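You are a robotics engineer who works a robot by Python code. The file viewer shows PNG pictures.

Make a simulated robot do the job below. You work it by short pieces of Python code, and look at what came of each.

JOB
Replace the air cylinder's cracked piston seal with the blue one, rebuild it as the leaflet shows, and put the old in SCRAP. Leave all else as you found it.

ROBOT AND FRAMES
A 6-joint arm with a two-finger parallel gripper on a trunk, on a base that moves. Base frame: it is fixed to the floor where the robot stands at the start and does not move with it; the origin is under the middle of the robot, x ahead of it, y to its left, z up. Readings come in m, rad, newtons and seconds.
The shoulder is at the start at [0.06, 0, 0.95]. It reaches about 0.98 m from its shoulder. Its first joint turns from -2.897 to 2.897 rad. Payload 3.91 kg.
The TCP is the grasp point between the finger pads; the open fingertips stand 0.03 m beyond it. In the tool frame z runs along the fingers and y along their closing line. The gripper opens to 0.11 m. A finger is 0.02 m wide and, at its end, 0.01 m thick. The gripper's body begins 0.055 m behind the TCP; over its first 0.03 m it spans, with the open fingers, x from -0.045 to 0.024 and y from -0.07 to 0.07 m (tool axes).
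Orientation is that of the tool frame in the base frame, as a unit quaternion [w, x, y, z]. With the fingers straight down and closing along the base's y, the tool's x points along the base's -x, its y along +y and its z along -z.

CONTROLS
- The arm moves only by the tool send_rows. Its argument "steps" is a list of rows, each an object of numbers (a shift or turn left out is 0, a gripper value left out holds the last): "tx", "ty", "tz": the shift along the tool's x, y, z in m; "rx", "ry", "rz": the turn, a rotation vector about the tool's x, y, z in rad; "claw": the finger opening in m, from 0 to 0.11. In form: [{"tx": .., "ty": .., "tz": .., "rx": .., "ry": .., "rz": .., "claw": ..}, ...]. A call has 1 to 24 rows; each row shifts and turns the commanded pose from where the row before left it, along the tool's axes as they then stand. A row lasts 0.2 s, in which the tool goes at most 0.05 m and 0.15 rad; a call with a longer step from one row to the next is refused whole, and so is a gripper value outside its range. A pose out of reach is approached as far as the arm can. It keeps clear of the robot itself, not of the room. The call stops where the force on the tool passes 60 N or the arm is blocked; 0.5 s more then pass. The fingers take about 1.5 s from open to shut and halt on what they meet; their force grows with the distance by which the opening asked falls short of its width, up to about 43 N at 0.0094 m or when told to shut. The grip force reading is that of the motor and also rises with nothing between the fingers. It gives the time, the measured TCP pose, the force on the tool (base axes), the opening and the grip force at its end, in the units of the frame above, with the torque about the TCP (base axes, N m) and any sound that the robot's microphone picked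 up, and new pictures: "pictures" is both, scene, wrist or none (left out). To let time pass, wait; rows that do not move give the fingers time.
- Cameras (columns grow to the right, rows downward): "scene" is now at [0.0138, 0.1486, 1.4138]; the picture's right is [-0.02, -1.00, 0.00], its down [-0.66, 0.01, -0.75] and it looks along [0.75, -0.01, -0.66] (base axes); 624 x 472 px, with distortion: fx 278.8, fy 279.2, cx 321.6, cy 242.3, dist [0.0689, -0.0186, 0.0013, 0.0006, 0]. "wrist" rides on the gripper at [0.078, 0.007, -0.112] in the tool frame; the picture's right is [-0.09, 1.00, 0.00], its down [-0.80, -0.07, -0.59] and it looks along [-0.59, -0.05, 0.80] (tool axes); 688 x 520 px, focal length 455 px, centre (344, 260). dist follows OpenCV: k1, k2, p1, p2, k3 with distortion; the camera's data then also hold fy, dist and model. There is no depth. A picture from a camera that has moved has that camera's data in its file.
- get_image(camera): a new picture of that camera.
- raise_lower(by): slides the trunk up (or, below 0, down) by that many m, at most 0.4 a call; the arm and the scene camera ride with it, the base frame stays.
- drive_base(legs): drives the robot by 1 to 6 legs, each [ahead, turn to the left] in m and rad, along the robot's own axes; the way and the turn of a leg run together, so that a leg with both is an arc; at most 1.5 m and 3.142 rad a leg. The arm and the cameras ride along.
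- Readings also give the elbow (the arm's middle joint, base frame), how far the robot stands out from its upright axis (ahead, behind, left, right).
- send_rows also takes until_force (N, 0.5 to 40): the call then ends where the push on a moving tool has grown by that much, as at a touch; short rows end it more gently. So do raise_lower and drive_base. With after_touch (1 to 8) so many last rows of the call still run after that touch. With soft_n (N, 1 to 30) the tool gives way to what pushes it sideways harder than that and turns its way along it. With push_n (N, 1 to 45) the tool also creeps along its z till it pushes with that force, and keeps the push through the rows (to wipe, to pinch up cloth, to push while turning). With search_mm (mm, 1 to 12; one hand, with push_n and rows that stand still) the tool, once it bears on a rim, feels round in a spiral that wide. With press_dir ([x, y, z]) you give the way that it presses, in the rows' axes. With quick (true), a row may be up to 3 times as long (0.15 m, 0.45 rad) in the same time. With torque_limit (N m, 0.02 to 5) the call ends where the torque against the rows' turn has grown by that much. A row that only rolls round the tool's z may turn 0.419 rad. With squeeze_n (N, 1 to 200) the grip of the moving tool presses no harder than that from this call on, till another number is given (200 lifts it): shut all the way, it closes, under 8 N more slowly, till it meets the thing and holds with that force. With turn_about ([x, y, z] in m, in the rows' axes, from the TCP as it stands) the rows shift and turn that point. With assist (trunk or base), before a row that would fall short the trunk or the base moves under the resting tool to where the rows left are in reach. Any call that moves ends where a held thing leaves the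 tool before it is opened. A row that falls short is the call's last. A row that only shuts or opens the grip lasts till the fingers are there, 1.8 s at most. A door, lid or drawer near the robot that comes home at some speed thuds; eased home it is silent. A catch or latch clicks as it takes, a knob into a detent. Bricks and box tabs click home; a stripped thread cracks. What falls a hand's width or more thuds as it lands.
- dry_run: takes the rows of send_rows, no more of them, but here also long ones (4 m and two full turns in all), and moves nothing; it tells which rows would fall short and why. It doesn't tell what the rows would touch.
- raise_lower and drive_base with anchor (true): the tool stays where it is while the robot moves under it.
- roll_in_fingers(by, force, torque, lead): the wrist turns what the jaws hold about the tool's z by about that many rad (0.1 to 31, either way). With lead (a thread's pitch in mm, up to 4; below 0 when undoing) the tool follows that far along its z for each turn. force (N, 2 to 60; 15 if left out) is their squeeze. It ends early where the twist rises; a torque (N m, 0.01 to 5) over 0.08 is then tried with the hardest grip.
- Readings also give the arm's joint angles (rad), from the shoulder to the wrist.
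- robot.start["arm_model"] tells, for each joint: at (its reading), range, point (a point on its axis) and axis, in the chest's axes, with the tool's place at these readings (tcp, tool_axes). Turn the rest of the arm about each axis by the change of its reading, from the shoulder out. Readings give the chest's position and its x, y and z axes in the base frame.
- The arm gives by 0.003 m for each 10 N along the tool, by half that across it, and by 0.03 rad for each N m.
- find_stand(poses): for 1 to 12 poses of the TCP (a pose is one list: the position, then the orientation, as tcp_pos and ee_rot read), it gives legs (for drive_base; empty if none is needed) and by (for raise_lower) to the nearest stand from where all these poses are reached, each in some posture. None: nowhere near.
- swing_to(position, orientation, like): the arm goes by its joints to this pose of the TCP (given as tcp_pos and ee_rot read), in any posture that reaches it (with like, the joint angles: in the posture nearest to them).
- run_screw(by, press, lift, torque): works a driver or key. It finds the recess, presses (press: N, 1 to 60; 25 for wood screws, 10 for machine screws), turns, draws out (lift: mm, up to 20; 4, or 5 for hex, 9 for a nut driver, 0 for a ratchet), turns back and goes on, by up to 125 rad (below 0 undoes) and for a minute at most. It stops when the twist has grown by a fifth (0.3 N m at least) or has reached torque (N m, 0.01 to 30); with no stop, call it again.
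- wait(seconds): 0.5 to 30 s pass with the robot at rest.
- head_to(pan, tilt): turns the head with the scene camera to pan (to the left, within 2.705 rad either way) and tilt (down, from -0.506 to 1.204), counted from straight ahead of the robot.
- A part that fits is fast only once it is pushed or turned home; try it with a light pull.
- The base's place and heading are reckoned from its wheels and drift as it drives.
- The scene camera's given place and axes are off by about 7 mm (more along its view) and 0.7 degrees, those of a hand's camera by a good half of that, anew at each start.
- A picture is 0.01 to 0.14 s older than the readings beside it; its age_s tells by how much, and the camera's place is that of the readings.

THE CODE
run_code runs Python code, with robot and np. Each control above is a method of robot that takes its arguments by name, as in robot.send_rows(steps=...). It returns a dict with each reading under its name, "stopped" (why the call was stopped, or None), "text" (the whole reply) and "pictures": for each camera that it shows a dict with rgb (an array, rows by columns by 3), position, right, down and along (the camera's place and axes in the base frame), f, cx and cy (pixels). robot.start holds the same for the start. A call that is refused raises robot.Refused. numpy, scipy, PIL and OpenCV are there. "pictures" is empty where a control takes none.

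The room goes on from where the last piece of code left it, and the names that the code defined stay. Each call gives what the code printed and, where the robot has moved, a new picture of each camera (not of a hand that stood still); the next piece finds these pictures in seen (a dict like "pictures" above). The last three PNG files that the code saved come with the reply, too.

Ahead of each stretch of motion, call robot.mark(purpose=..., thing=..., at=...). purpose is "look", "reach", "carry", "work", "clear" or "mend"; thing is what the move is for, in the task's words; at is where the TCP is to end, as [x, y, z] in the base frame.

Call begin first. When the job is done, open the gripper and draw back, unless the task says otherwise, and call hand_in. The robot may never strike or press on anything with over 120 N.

Request:
begin()

```text
The code runs in /workdir/runs/start0.
time: 0.0
tcp_pos: [0.424, -0.148, 1.0676]
ee_rot: [0.0, -0.001, 1.0, 0.0]
ft_force: [-0.6, 0.9, 0.1]
moment: [-0.02, 0.03, 0.01]
width: 0.11
finger_force: 0.1
joint angles: [0.384, -0.024, 0.0, 1.908, 0.0, 1.26, -0.384]
elbow: [0.0848, -0.0133, 1.3524]
trunk travel left (down, up): [-0.375, 0.235]
robot x, y, heading: [-0.0009, 0.0007, 0.0]
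stands out: [0.474, 0.26, 0.263, 0.263]
chest position: [-0.0008, -0.0002, 0.9501]
chest axes: [[1.0, 0.0, -0.0001], [0.0, 1.0, 0.0], [0.0001, 0.0, 1.0]]
head pan, tilt: [-0.016, 0.721]
at 0 s; pictures: scene, wrist
```

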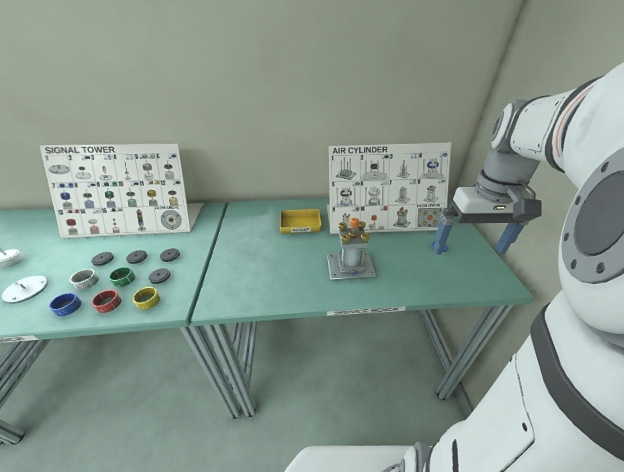

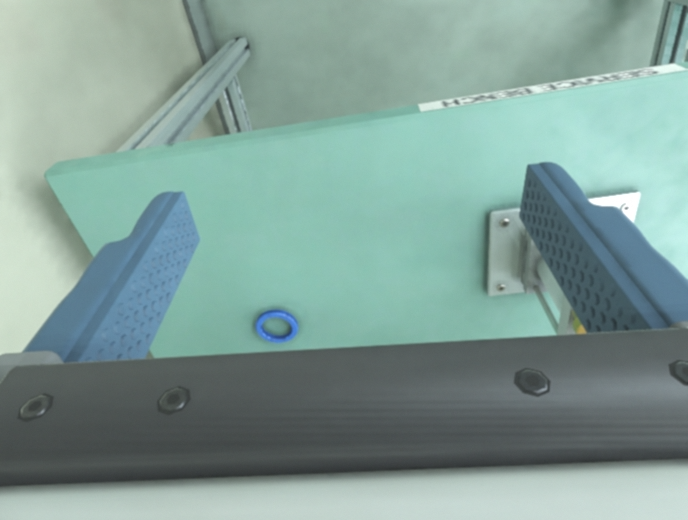

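```python
from PIL import Image
import cv2
s=robot.start
print({k:(v if k!='pictures' else None) for k,v in s.items()})
for c,p in s['pictures'].items():
    print(c,{k:v for k,v in p.items() if k!='rgb'})
def crop(img,x0,y0,x1,y1,sc,name):
    a=np.asarray(img)[y0:y1,x0:x1]
    Image.fromarray(a).resize((int((x1-x0)*sc),int((y1-y0)*sc)),Image.BICUBIC).save(name)
im=s['pictures']['scene']['rgb']
crop(im,320,135,460,245,8,'a.png')
crop(im,270,195,400,300,8,'b.png')
```

```text
{'stopped': None, 'text': 'time: 0.0\ntcp_pos: [0.424, -0.148, 1.0676]\nee_rot: [0.0, -0.001, 1.0, 0.0]\nft_force: [-0.6, 0.9, 0.1]\nmoment: [-0.02, 0.03, 0.01]\nwidth: 0.11\nfinger_force: 0.1\njoint angles: [0.384, -0.024, 0.0, 1.908, 0.0, 1.26, -0.384]\nelbow: [0.0848, -0.0133, 1.3524]\ntrunk travel left (down, up): [-0.375, 0.235]\nrobot x, y, heading: [-0.0009, 0.0007, 0.0]\nstands out: [0.474, 0.26, 0.263, 0.263]\nchest position: [-0.0008, -0.0002, 0.9501]\nchest axes: [[1.0, 0.0, -0.0001], [0.0, 1.0, 0.0], [0.0001, 0.0, 1.0]]\nhead pan, tilt: [-0.016, 0.721]', 'time': 0.0, 'tcp_pos': [0.424, -0.148, 1.0676], 'ee_rot': [0.0, -0.001, 1.0, 0.0], 'ft_force': [-0.6, 0.9, 0.1], 'moment': [-0.02, 0.03, 0.01], 'width': 0.11, 'finger_force': 0.1, 'joint angles': [0.384, -0.024, 0.0, 1.908, 0.0, 1.26, -0.384], 'elbow': [0.0848, -0.0133, 1.3524], 'trunk travel left (down, up)': [-0.375, 0.235], 'robot x, y, heading': [-0.0009, 0.0007, 0.0], 'stands out': [0.474, 0.26, 0.263, 0.263], 'chest position': [-0.0008, -0.0002, 0.9501], 'chest axes': [[1.0, 0.0, -0.0001], [0.0, 1.0, 0.0], [0.0001, 0.0, 1.0]], 'head pan, tilt': [-0.016, 0.721], 'pictures': None, 'arm_model': {'at': [0.3838, -0.02513, 0.0, 1.9073, -0.00017, 1.25943, -0.3838], 'range': [[-2.86234, 2.86234], [-1.46608, 2.05949], [0.0, 0.0], [0.03491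, 2.56563], [-2.86234, 2.86234], [-2.00713, 2.00713], [-3.00197, 3.00197]], 'point': [[0.06, 0.0, -0.1598], [0.0599, 0.0, 0.0002], [0.0572, 0.0011, 0.1201], [0.0857, -0.0104, 0.401], [0.2009, -0.0569, 0.4007], [0.423, -0.1466, 0.3236], [0.423, -0.1466, 0.2536]], 'axis': [[0.0001, 0.0, -1.0], [0.3744, 0.9273, 0.0], [0.0, 0.0, 0.0], [0.3744, 0.9273, 0.0], [0.8827, -0.3564, -0.3064], [0.3744, 0.9273, -0.0001], [0.0, -0.0001, -1.0]], 'slides': [False, False, False, False, False, False, False], 'tcp': [0.423, -0.1466, 0.1186], 'tool_axes': [[-1.0, 0.0, 0.0], [0.0, 1.0, -0.0001], [0.0, -0.0001, -1.0]]}}
scene {'position': array([0.0138, 0.1486, 1.4138]), 'right': array([-0.0165, -0.9999,  0.    ]), 'down': array([-0.6603,  0.0109, -0.7509]), 'along': array([ 0.7508, -0.0124, -0.6604]), 'f': 278.8, 'cx': 321.6, 'cy': 242.3, 'fy': 279.2, 'dist': array([ 0.0689, -0.0186,  0.0013,  0.0006,  0.    ]), 'model': 'radial', 'age_s': 0.024}
wrist {'position': array([ 0.3442, -0.1401,  1.1803]), 'right': array([ 0.0889,  0.996 , -0.0015]), 'down': array([ 0.8   , -0.0706,  0.5957]), 'along': array([ 0.5932, -0.0543, -0.8032]), 'f': 454.8, 'cx': 344.0, 'cy': 260.0, 'age_s': 0.033}
at 0 s; pictures: a.png, b.png
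```

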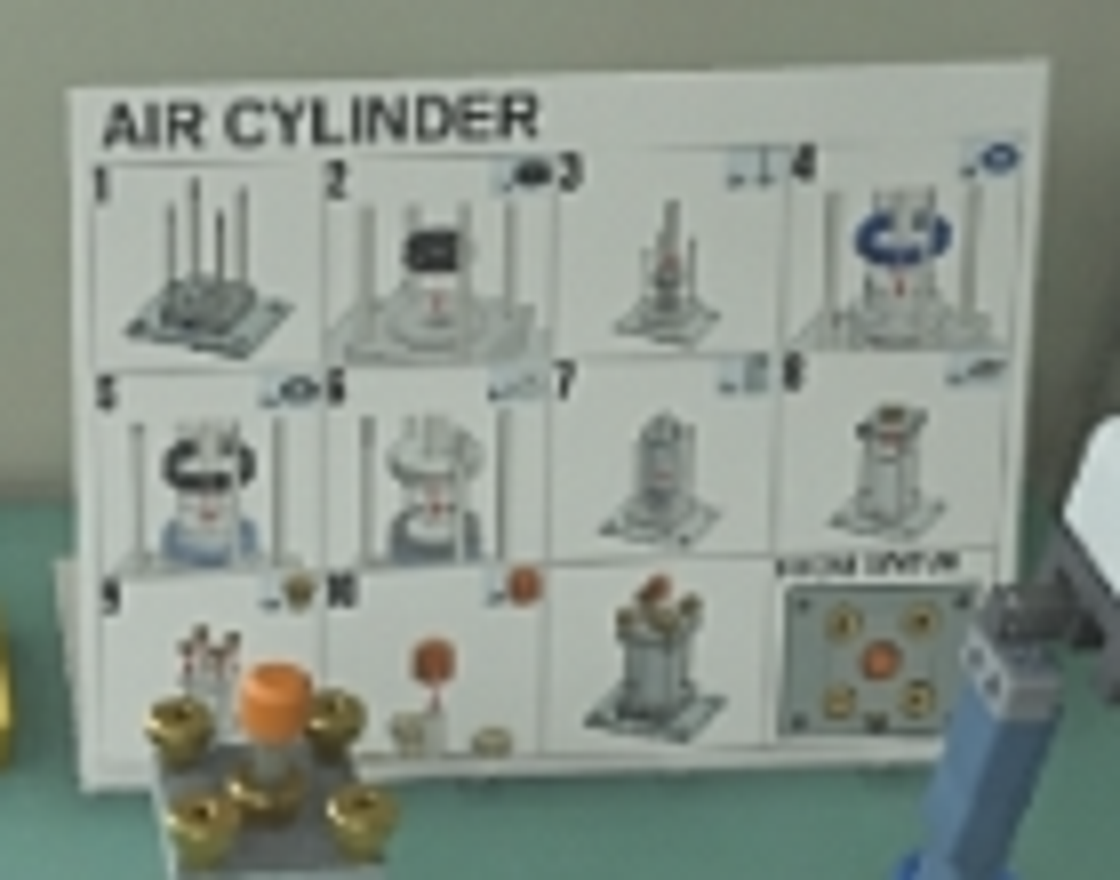

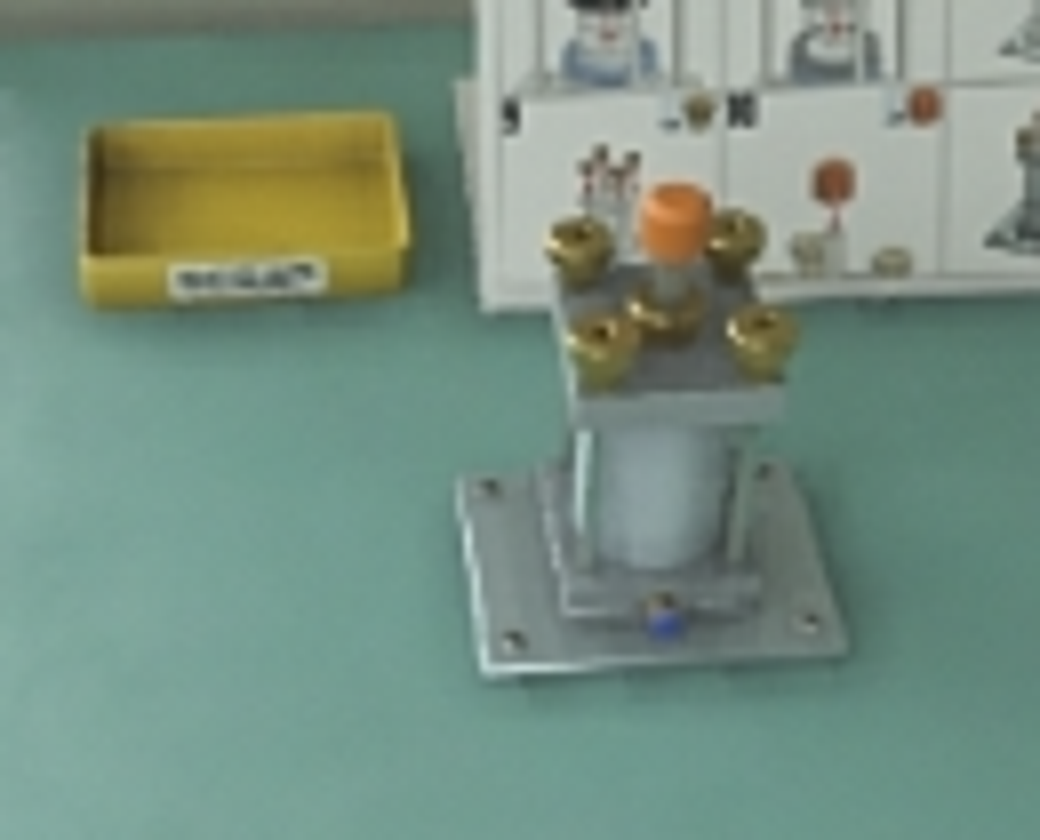

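```python
from scipy.spatial.transform import Rotation as Rot
def ray(p,u,v):
    f=p['f'];fy=p.get('fy',f)
    if 'dist' in p and p['dist'] is not None:
        K=np.array([[f,0,p['cx']],[0,fy,p['cy']],[0,0,1]])
        x,y=cv2.undistortPoints(np.array([[[u,v]]],float),K,np.array(p['dist'],float))[0,0]
    else:
        x=(u-p['cx'])/f;y=(v-p['cy'])/fy
    d=np.array(p['right'])*x+np.array(p['down'])*y+np.array(p['along'])
    return np.array(p['position']),d/np.linalg.norm(d)
def proj(p,X):
    X=np.atleast_2d(X)-p['position']
    c=np.stack([X@p['right'],X@p['down'],X@p['along']],1)
    f=p['f'];fy=p.get('fy',f)
    K=np.array([[f,0,p['cx']],[0,fy,p['cy']],[0,0,1]])
    d=np.array(p['dist'],float) if 'dist' in p else np.zeros(5)
    return cv2.projectPoints(c,np.zeros(3),np.zeros(3),K,d)[0][:,0]
def onz(p,u,v,z):
    o,d=ray(p,u,v);return o+d*(z-o[2])/d[2]
def tri(obs):
    A=np.zeros((3,3));b=np.zeros(3)
    for p,u,v in obs:
        o,d=ray(p,u,v);M=np.eye(3)-np.outer(d,d);A+=M;b+=M@o
    X=np.linalg.solve(A,b)
    return X,[np.round(proj(p,X)[0]-[u,v],1) for p,u,v in obs]
np.set_printoptions(precision=4,suppress=True)
S0=s['pictures']['scene'];W0=s['pictures']['wrist']
crop(W0['rgb'],470,170,660,350,5,'a.png')
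crop(S0['rgb'],400,190,550,330,7,'b.png')
# base screws: near right, far right ; table near right corner
print(tri([(S0,270+810/8,195+622/8),(W0,505,222)]))
print(tri([(S0,270+765/8,195+470/8),(W0,502,287)]))
print(tri([(S0,270+513/8,195+640/8),(W0,625,208)]))
print(tri([(S0,533,297),(W0,45,176)]))
```

```text
(array([ 0.5866, -0.0072,  0.7961]), [array([-0.9, -2.4]), array([-3.2, -7.3])])
(array([ 0.6655, -0.0016,  0.8004]), [array([-0.5, -2.5]), array([-2.4, -7.4])])
(array([0.5792, 0.1043, 0.7971]), [array([-0.8, -2.7]), array([-3.4, -8.2])])
(array([ 0.5325, -0.4788,  0.7364]), [array([0., 0.]), array([0., 0.])])
at 0 s; pictures: a.png, b.png
```

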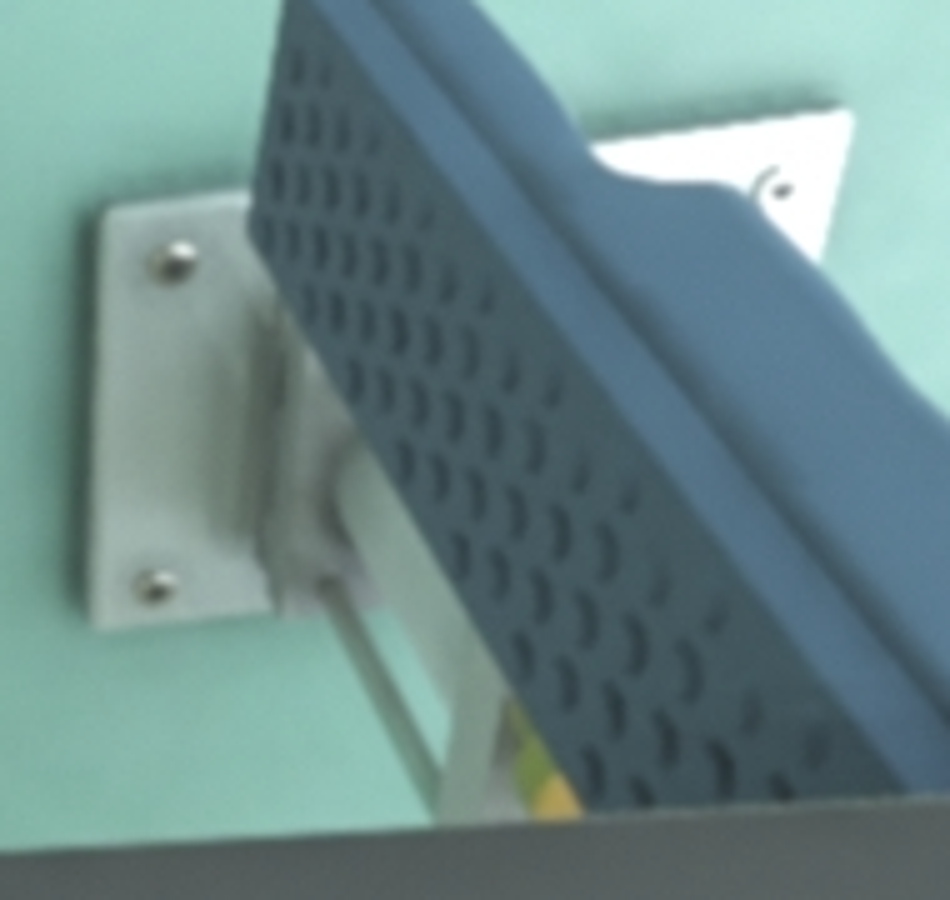

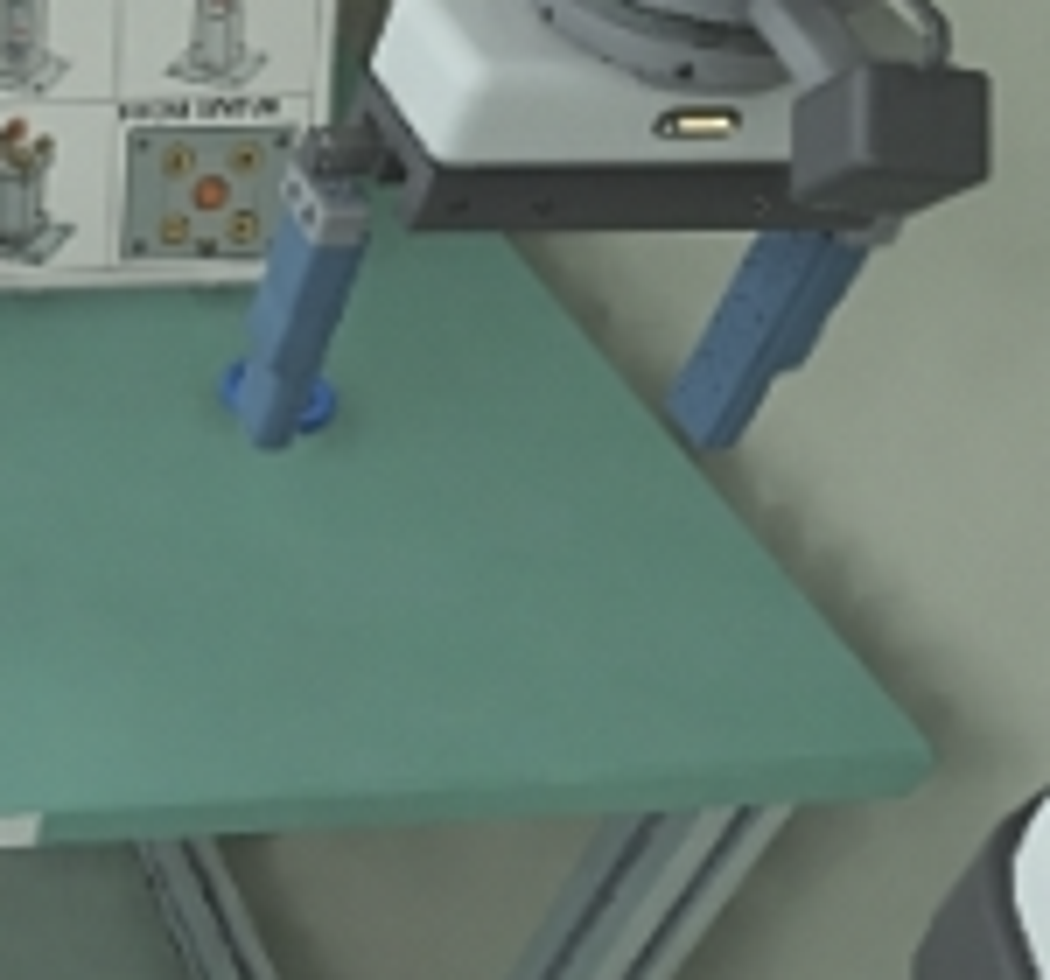

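```python
for z in (0.74,0.76,0.78):
    print('z',z)
    for n,(u,v) in dict(tNR=(533,297),tNL=(191,321),tFL=(228,203),seal=(439.7,246.5),tray=(301,226),leafL=(330,234),leafR=(445,230),bp=(351,266),bNL=(330.3,279),bNR=(376,276.3)).items():
        print('  ',n,onz(S0,u,v,z))
    print('   W seal',onz(W0,276.5,326,z),'W corner',onz(W0,45,176,z), onz(W0,505,222,z))
print(tri([(S0,439.7,246.5),(W0,276.5,326)]))
Q=[0,0,1,0]
print(robot.find_stand(poses=[[0.65,0.05,1.1]+Q,[0.87,0.2,0.82]+Q,[0.74,-0.25,0.78]+Q,[0.58,-0.2,0.78]+Q]))
```

```text
z 0.74
   tNR [ 0.5298 -0.4754  0.74  ]
   tNL [0.4609 0.4985 0.74  ]
   tFL [1.0433 0.5359 0.74  ]
   seal [ 0.7507 -0.2836  0.74  ]
   tray [0.8777 0.2151 0.74  ]
   leafL [0.8268 0.1034 0.74  ]
   leafR [ 0.8432 -0.3342  0.74  ]
   bp [0.6588 0.04   0.74  ]
   bNL [0.603  0.1112 0.74  ]
   bNR [ 0.6124 -0.0355  0.74  ]
   W seal [ 0.7719 -0.2706  0.74  ] W corner [ 0.531  -0.4761  0.74  ] [0.632  0.0168 0.74  ]
z 0.76
   tNR [ 0.5144 -0.4569  0.76  ]
   tNL [0.4476 0.4881 0.76  ]
   tFL [1.0128 0.5244 0.76  ]
   seal [ 0.7288 -0.2708  0.76  ]
   tray [0.8521 0.2131 0.76  ]
   leafL [0.8027 0.1047 0.76  ]
   leafR [ 0.8186 -0.3199  0.76  ]
   bp [0.6397 0.0432 0.76  ]
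   bNL [0.5855 0.1123 0.76  ]
   bNR [ 0.5946 -0.0301  0.76  ]
   W seal [ 0.7525 -0.2647  0.76  ] W corner [ 0.5225 -0.4608  0.76  ] [0.6189 0.0097 0.76  ]
z 0.78
   tNR [ 0.4991 -0.4384  0.78  ]
   tNL [0.4343 0.4777 0.78  ]
   tFL [0.9822 0.5129 0.78  ]
   seal [ 0.7069 -0.2579  0.78  ]
   tray [0.8265 0.2111 0.78  ]
   leafL [0.7786 0.106  0.78  ]
   leafR [ 0.794  -0.3055  0.78  ]
   bp [0.6205 0.0464 0.78  ]
   bNL [0.568  0.1134 0.78  ]
   bNR [ 0.5769 -0.0246  0.78  ]
   W seal [ 0.7331 -0.2587  0.78  ] W corner [ 0.514  -0.4455  0.78  ] [0.6058 0.0026 0.78  ]
(array([ 0.7206, -0.2595,  0.7798]), [array([-0.9, -2.7]), array([-2.5, -7.5])])
{'stopped': None, 'text': 'legs: [[0.0, 0.321], [0.2372, 0.0], [0.0, -0.321]]\nby: 0.0', 'legs': [[0.0, 0.321], [0.2372, 0.0], [0.0, -0.321]], 'by': 0.0, 'pictures': {}}
at 0 s; pictures: scene, wrist
```

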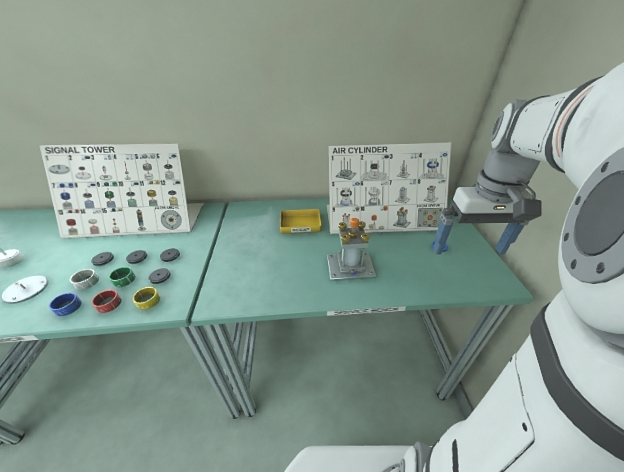

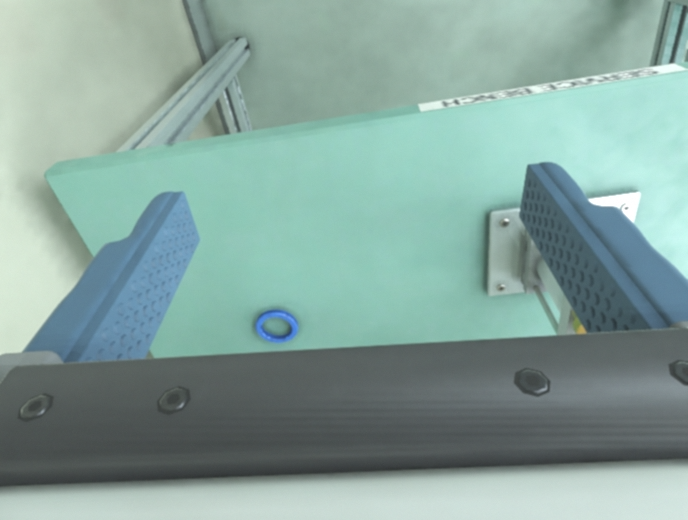

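```python
LOG=[]
def show(r):
    print({k:r.get(k) for k in ('stopped','time','tcp_pos','ee_rot','ft_force','moment','width','finger_force','joint angles')})
    t=r['text'].split('\n')
    known=('time','tcp_pos','ee_rot','ft_force','moment','width','finger_force','joint angles','elbow','trunk travel','robot x','stands out','chest','head pan')
    for l in t:
        if not l.startswith(known): print('  >',l)
robot.mark(purpose='reach',thing='air cylinder',at=[0.584,-0.148,1.068])
r=robot.drive_base(legs=[[0.16,0.0]])
print(r['text'])
cur=r
S1=r['pictures']['scene']
g=robot.get_image(camera='wrist');print(g.keys())
W1=g['pictures']['wrist']
crop(S1['rgb'],320,140,490,290,7,'a.png')
```

```text
time: 1.8
tcp_pos: [0.5854, -0.1458, 1.0677]
ee_rot: [0.0, -0.002, 1.0, 0.0]
ft_force: [-0.7, 0.1, 0.0]
moment: [0.01, 0.02, 0.0]
width: 0.11
finger_force: 0.1
joint angles: [0.384, -0.024, 0.0, 1.908, 0.0, 1.26, -0.384]
elbow: [0.2475, -0.0092, 1.3521]
trunk travel left (down, up): [-0.375, 0.235]
robot x, y, heading: [0.1613, -0.0024, 0.002]
stands out: [0.474, 0.26, 0.263, 0.263]
chest position: [0.1637, 0.0016, 0.9505]
chest axes: [[1.0, 0.001, -0.0004], [-0.001, 1.0, 0.0], [0.0004, 0.0, 1.0]]
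head pan, tilt: [-0.016, 0.721]
dict_keys(['stopped', 'text', 'taken', 'pictures'])
at 2 s; pictures: scene, wrist, a.png
```

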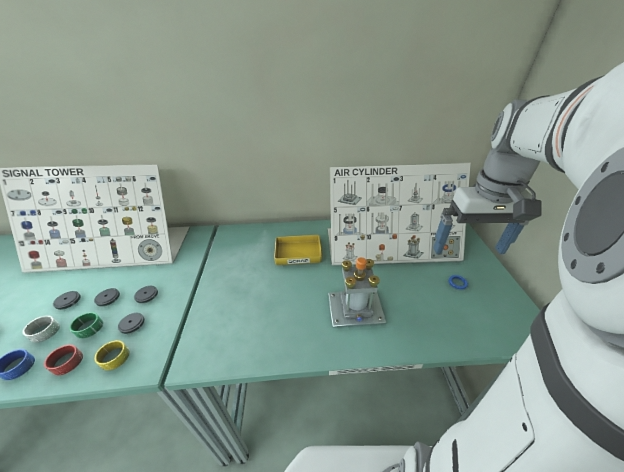

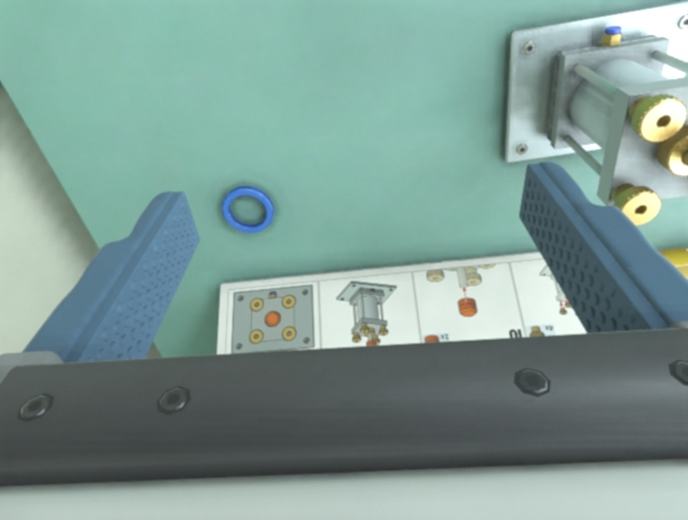

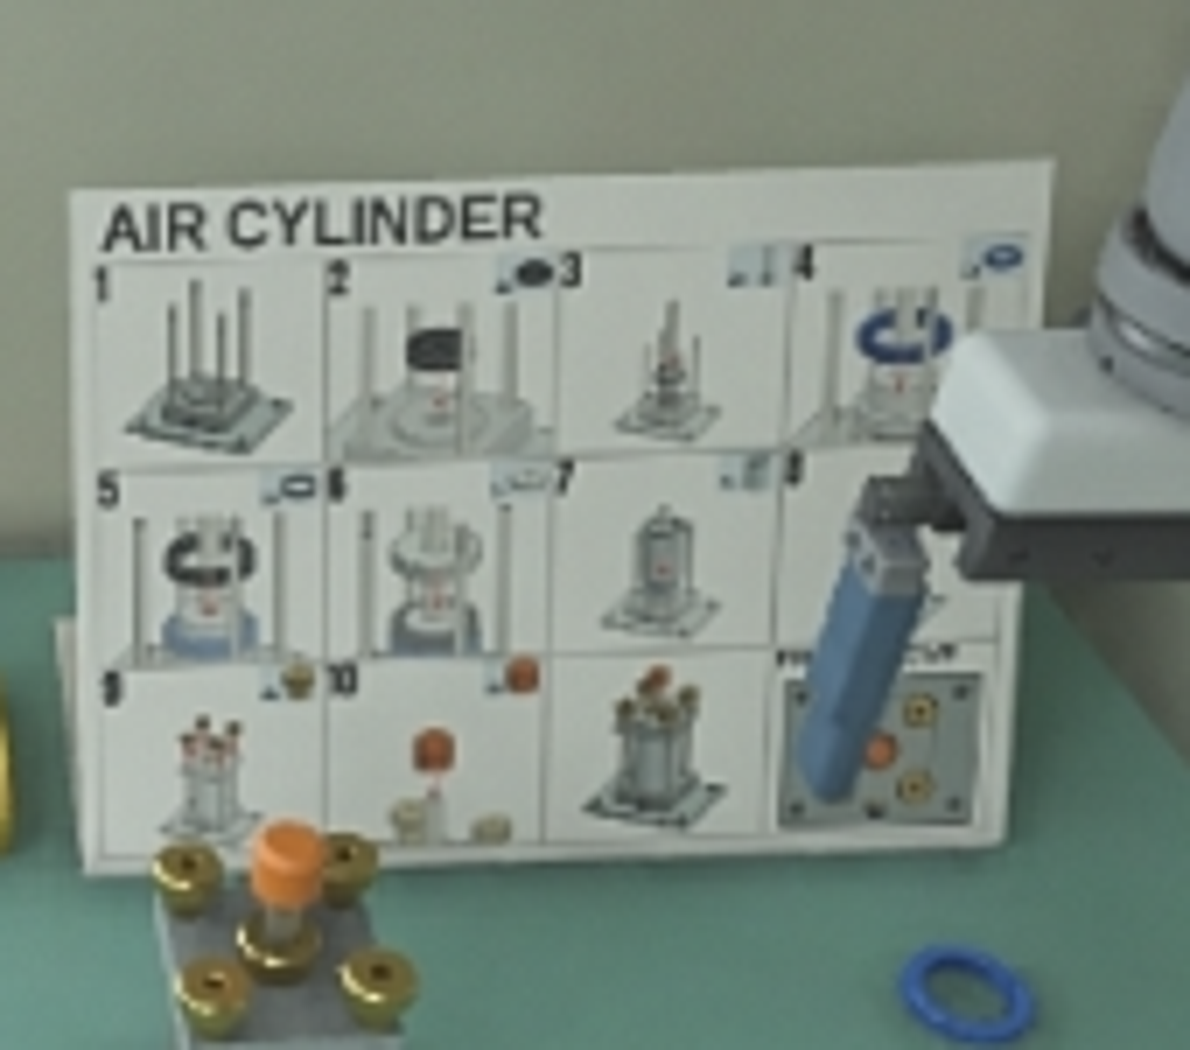

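```python
def q2R(q): return Rot.from_quat([q[1],q[2],q[3],q[0]])
def R2q(R):
    x,y,z,w=R.as_quat();return [w,x,y,z]
R0=q2R([0,0,1,0])
def ori(yaw=0,pitch=0):
    # yaw about base z (deg), pitch: fingers tilt forward (deg)
    return Rot.from_euler('z',yaw,degrees=True)*Rot.from_euler('y',-pitch,degrees=True)*R0
CP=np.array(cur['tcp_pos']);CR=q2R(cur['ee_rot'])   # commanded pose, tracked
def mkrows(wps,p0=None,r0=None,step=0.04,astep=0.13):
    p=CP.copy() if p0 is None else np.array(p0); R=CR if r0 is None else r0
    rows=[]
    for w in wps:
        tp=np.array(w['p'],float); tR=w.get('R',R)
        st=w.get('step',step)
        dv=(R.inv()*tR).as_rotvec()
        n=w.get('n') or max(1,int(np.ceil(max(np.linalg.norm(tp-p)/st,np.linalg.norm(dv)/w.get('astep',astep))-1e-9)))
        pa=p.copy();Ra=R
        for i in range(1,n+1):
            pn=pa+(tp-pa)*i/n; Rn=Ra*Rot.from_rotvec(dv*i/n)
            t=R.inv().apply(pn-p); rv=(R.inv()*Rn).as_rotvec()
            row=dict(tx=float(t[0]),ty=float(t[1]),tz=float(t[2]),rx=float(rv[0]),ry=float(rv[1]),rz=float(rv[2]))
            if w.get('claw') is not None: row['claw']=float(w['claw'])
            rows.append(row);p=pn;R=Rn
    return rows,p,R
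def sync(r):
    global CP,CR
    CP=np.array(r['tcp_pos']);CR=q2R(r['ee_rot'])
def go(wps,quiet=False,**kw):
    global CP,CR,cur
    rows,p,R=mkrows(wps)
    assert len(rows)<=24,len(rows)
    r=robot.send_rows(steps=rows,**kw);cur=r
    CP=p;CR=R
    e=np.array(r['tcp_pos'])-p; ea=(q2R(r['ee_rot'])*R.inv()).as_rotvec()
    if not quiet: show(r);print('   rows',len(rows),'err mm',np.round(e*1000,1),'rot err',np.round(ea,3))
    if r['stopped'] or 'push_n' in kw or 'soft_n' in kw: sync(r)
    LOG.append((p.copy(),R,r))
    return r
def snap(c='wrist'):
    return robot.get_image(camera=c)['pictures'][c]
def up(p,name,sc=2,flip=False):
    a=p['rgb']
    if flip:a=a[::-1,::-1]
    Image.fromarray(np.ascontiguousarray(a)).resize((a.shape[1]*sc,a.shape[0]*sc),Image.BICUBIC).save(name)
T0=dict(tcp=np.array(s['tcp_pos']),R=q2R(s['ee_rot']))
WV={'W0':(W0,s),'W1':(W1,cur)}
print(tri([(S0,329,145),(S1,330,167)]),tri([(S0,330,234),(S1,332,265)]),tri([(S0,451,142),(S1,470.7,162.5)]))
robot.mark(purpose='look',thing='leaflet',at=[0.655,-0.09,1.06])
r=go([dict(p=[0.655,-0.09,1.06],R=ori(3,38))])
W2=snap();WV['W2']=(W2,r)
up(W2,'a.png',2,True)
```

```text
(array([0.9497, 0.1098, 1.0309]), [array([-0.5,  0. ]), array([ 0.6, -0. ])]) (array([0.8221, 0.1038, 0.744 ]), [array([-0.,  0.]), array([ 0., -0.])]) (array([ 0.9855, -0.3205,  1.0202]), [array([ 0.1, -0.1]), array([-0.2,  0.1])])
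{'stopped': None, 'time': 3.5, 'tcp_pos': [0.6539, -0.0893, 1.0607], 'ee_rot': [0.324, -0.024, 0.946, 0.008], 'ft_force': [1.0, -1.0, 0.0], 'moment': [0.02, -0.03, 0.02], 'width': 0.11, 'finger_force': 0.0, 'joint angles': [0.305, -0.162, 0.0, 2.189, 0.436, 0.527, -0.67]}
  > joints allow a turn about the tool's z of: [3.665, -2.269]
   rows 6 err mm [-1.1  0.7  0.7] rot err [-0.001  0.003 -0.002]
at 3 s; pictures: scene, wrist, a.png
```

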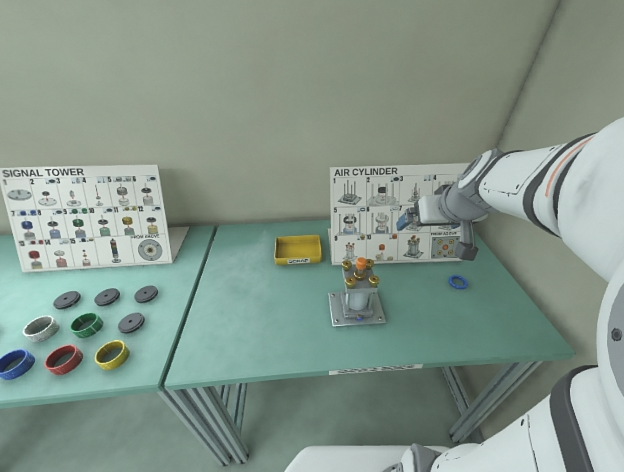

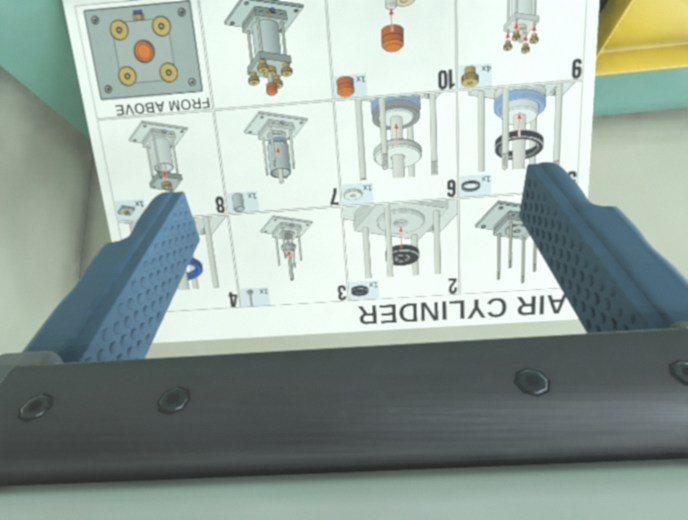

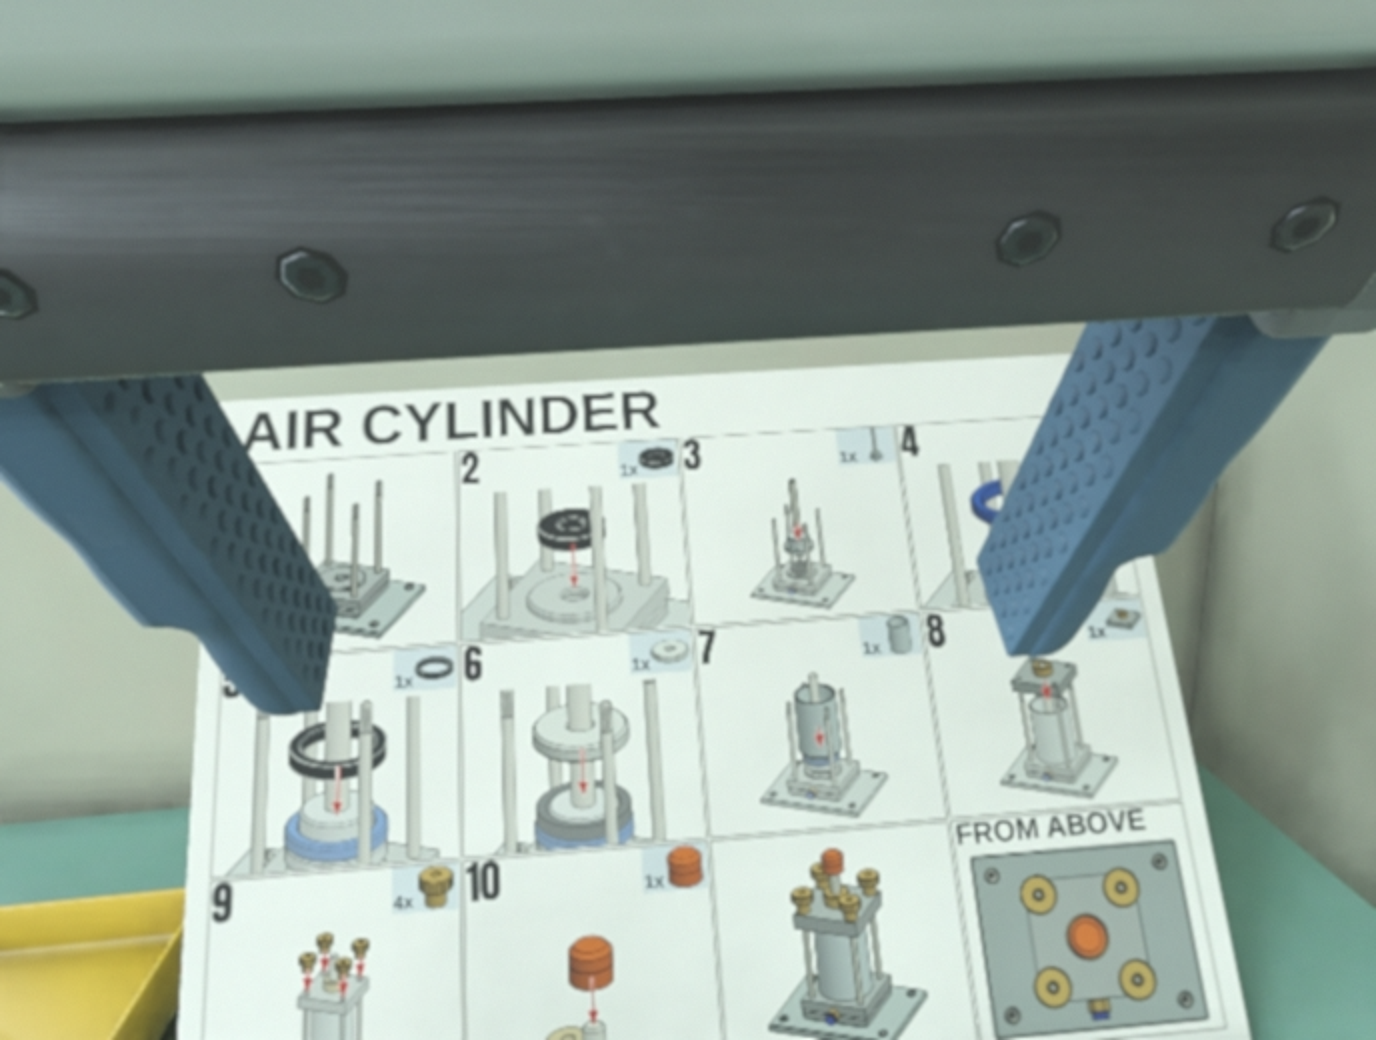

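```python
F=W2['rgb'][::-1,::-1]
crop(F,95,300,365,445,5,'a.png')
crop(F,220,200,480,325,5,'b.png')
crop(F,350,295,620,520,5,'c.png')
```

```text
at 3 s; pictures: a.png, b.png, c.png
```

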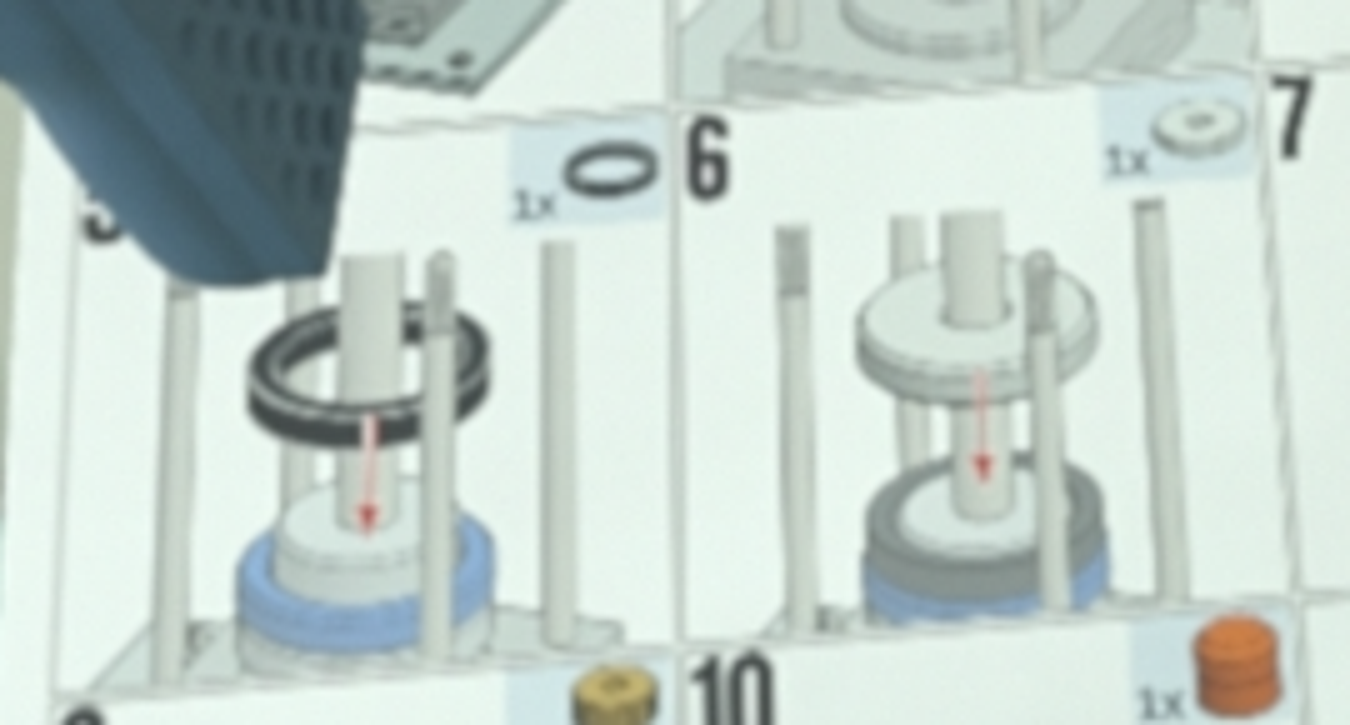

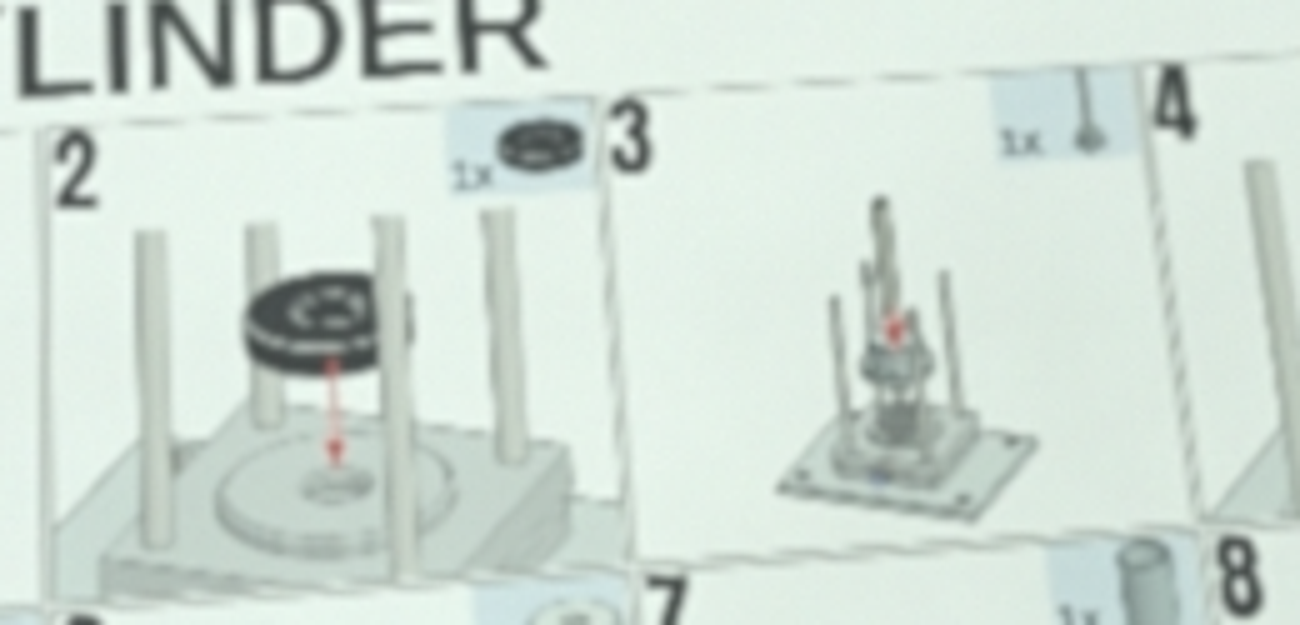

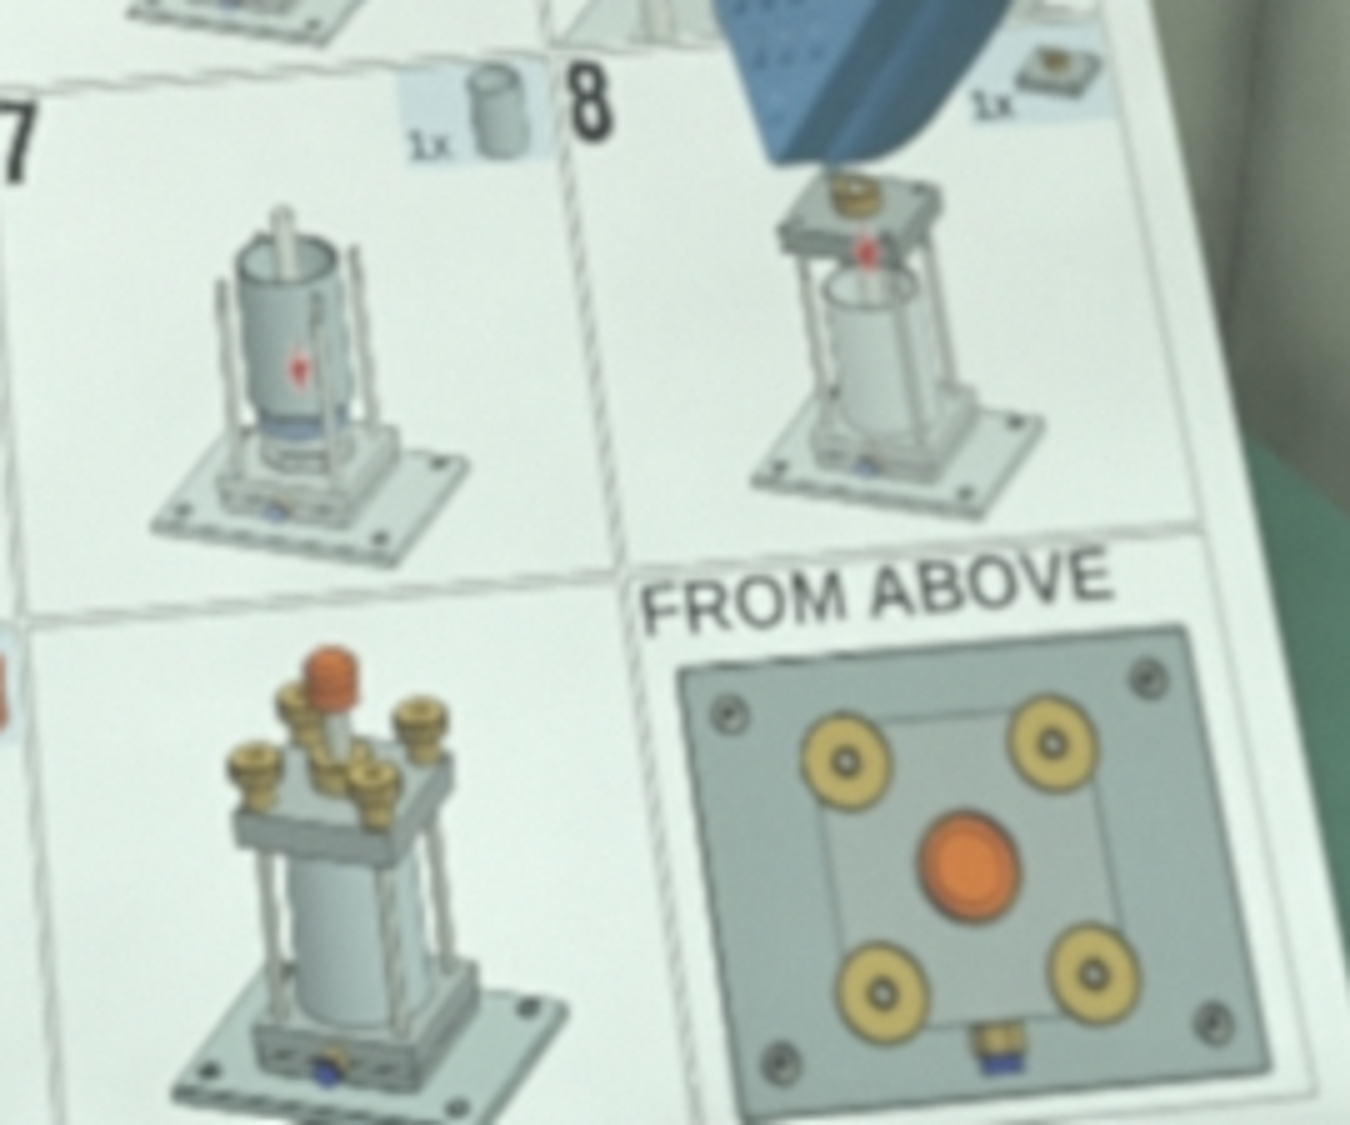

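```python
crop(W1['rgb'],490,0,688,240,5,'a.png')
S2=seen['scene']
crop(S2['rgb'],320,245,400,335,12,'b.png')
crop(S0['rgb'],320,205,390,290,12,'c.png')
```

```text
at 3 s; pictures: a.png, b.png, c.png
```

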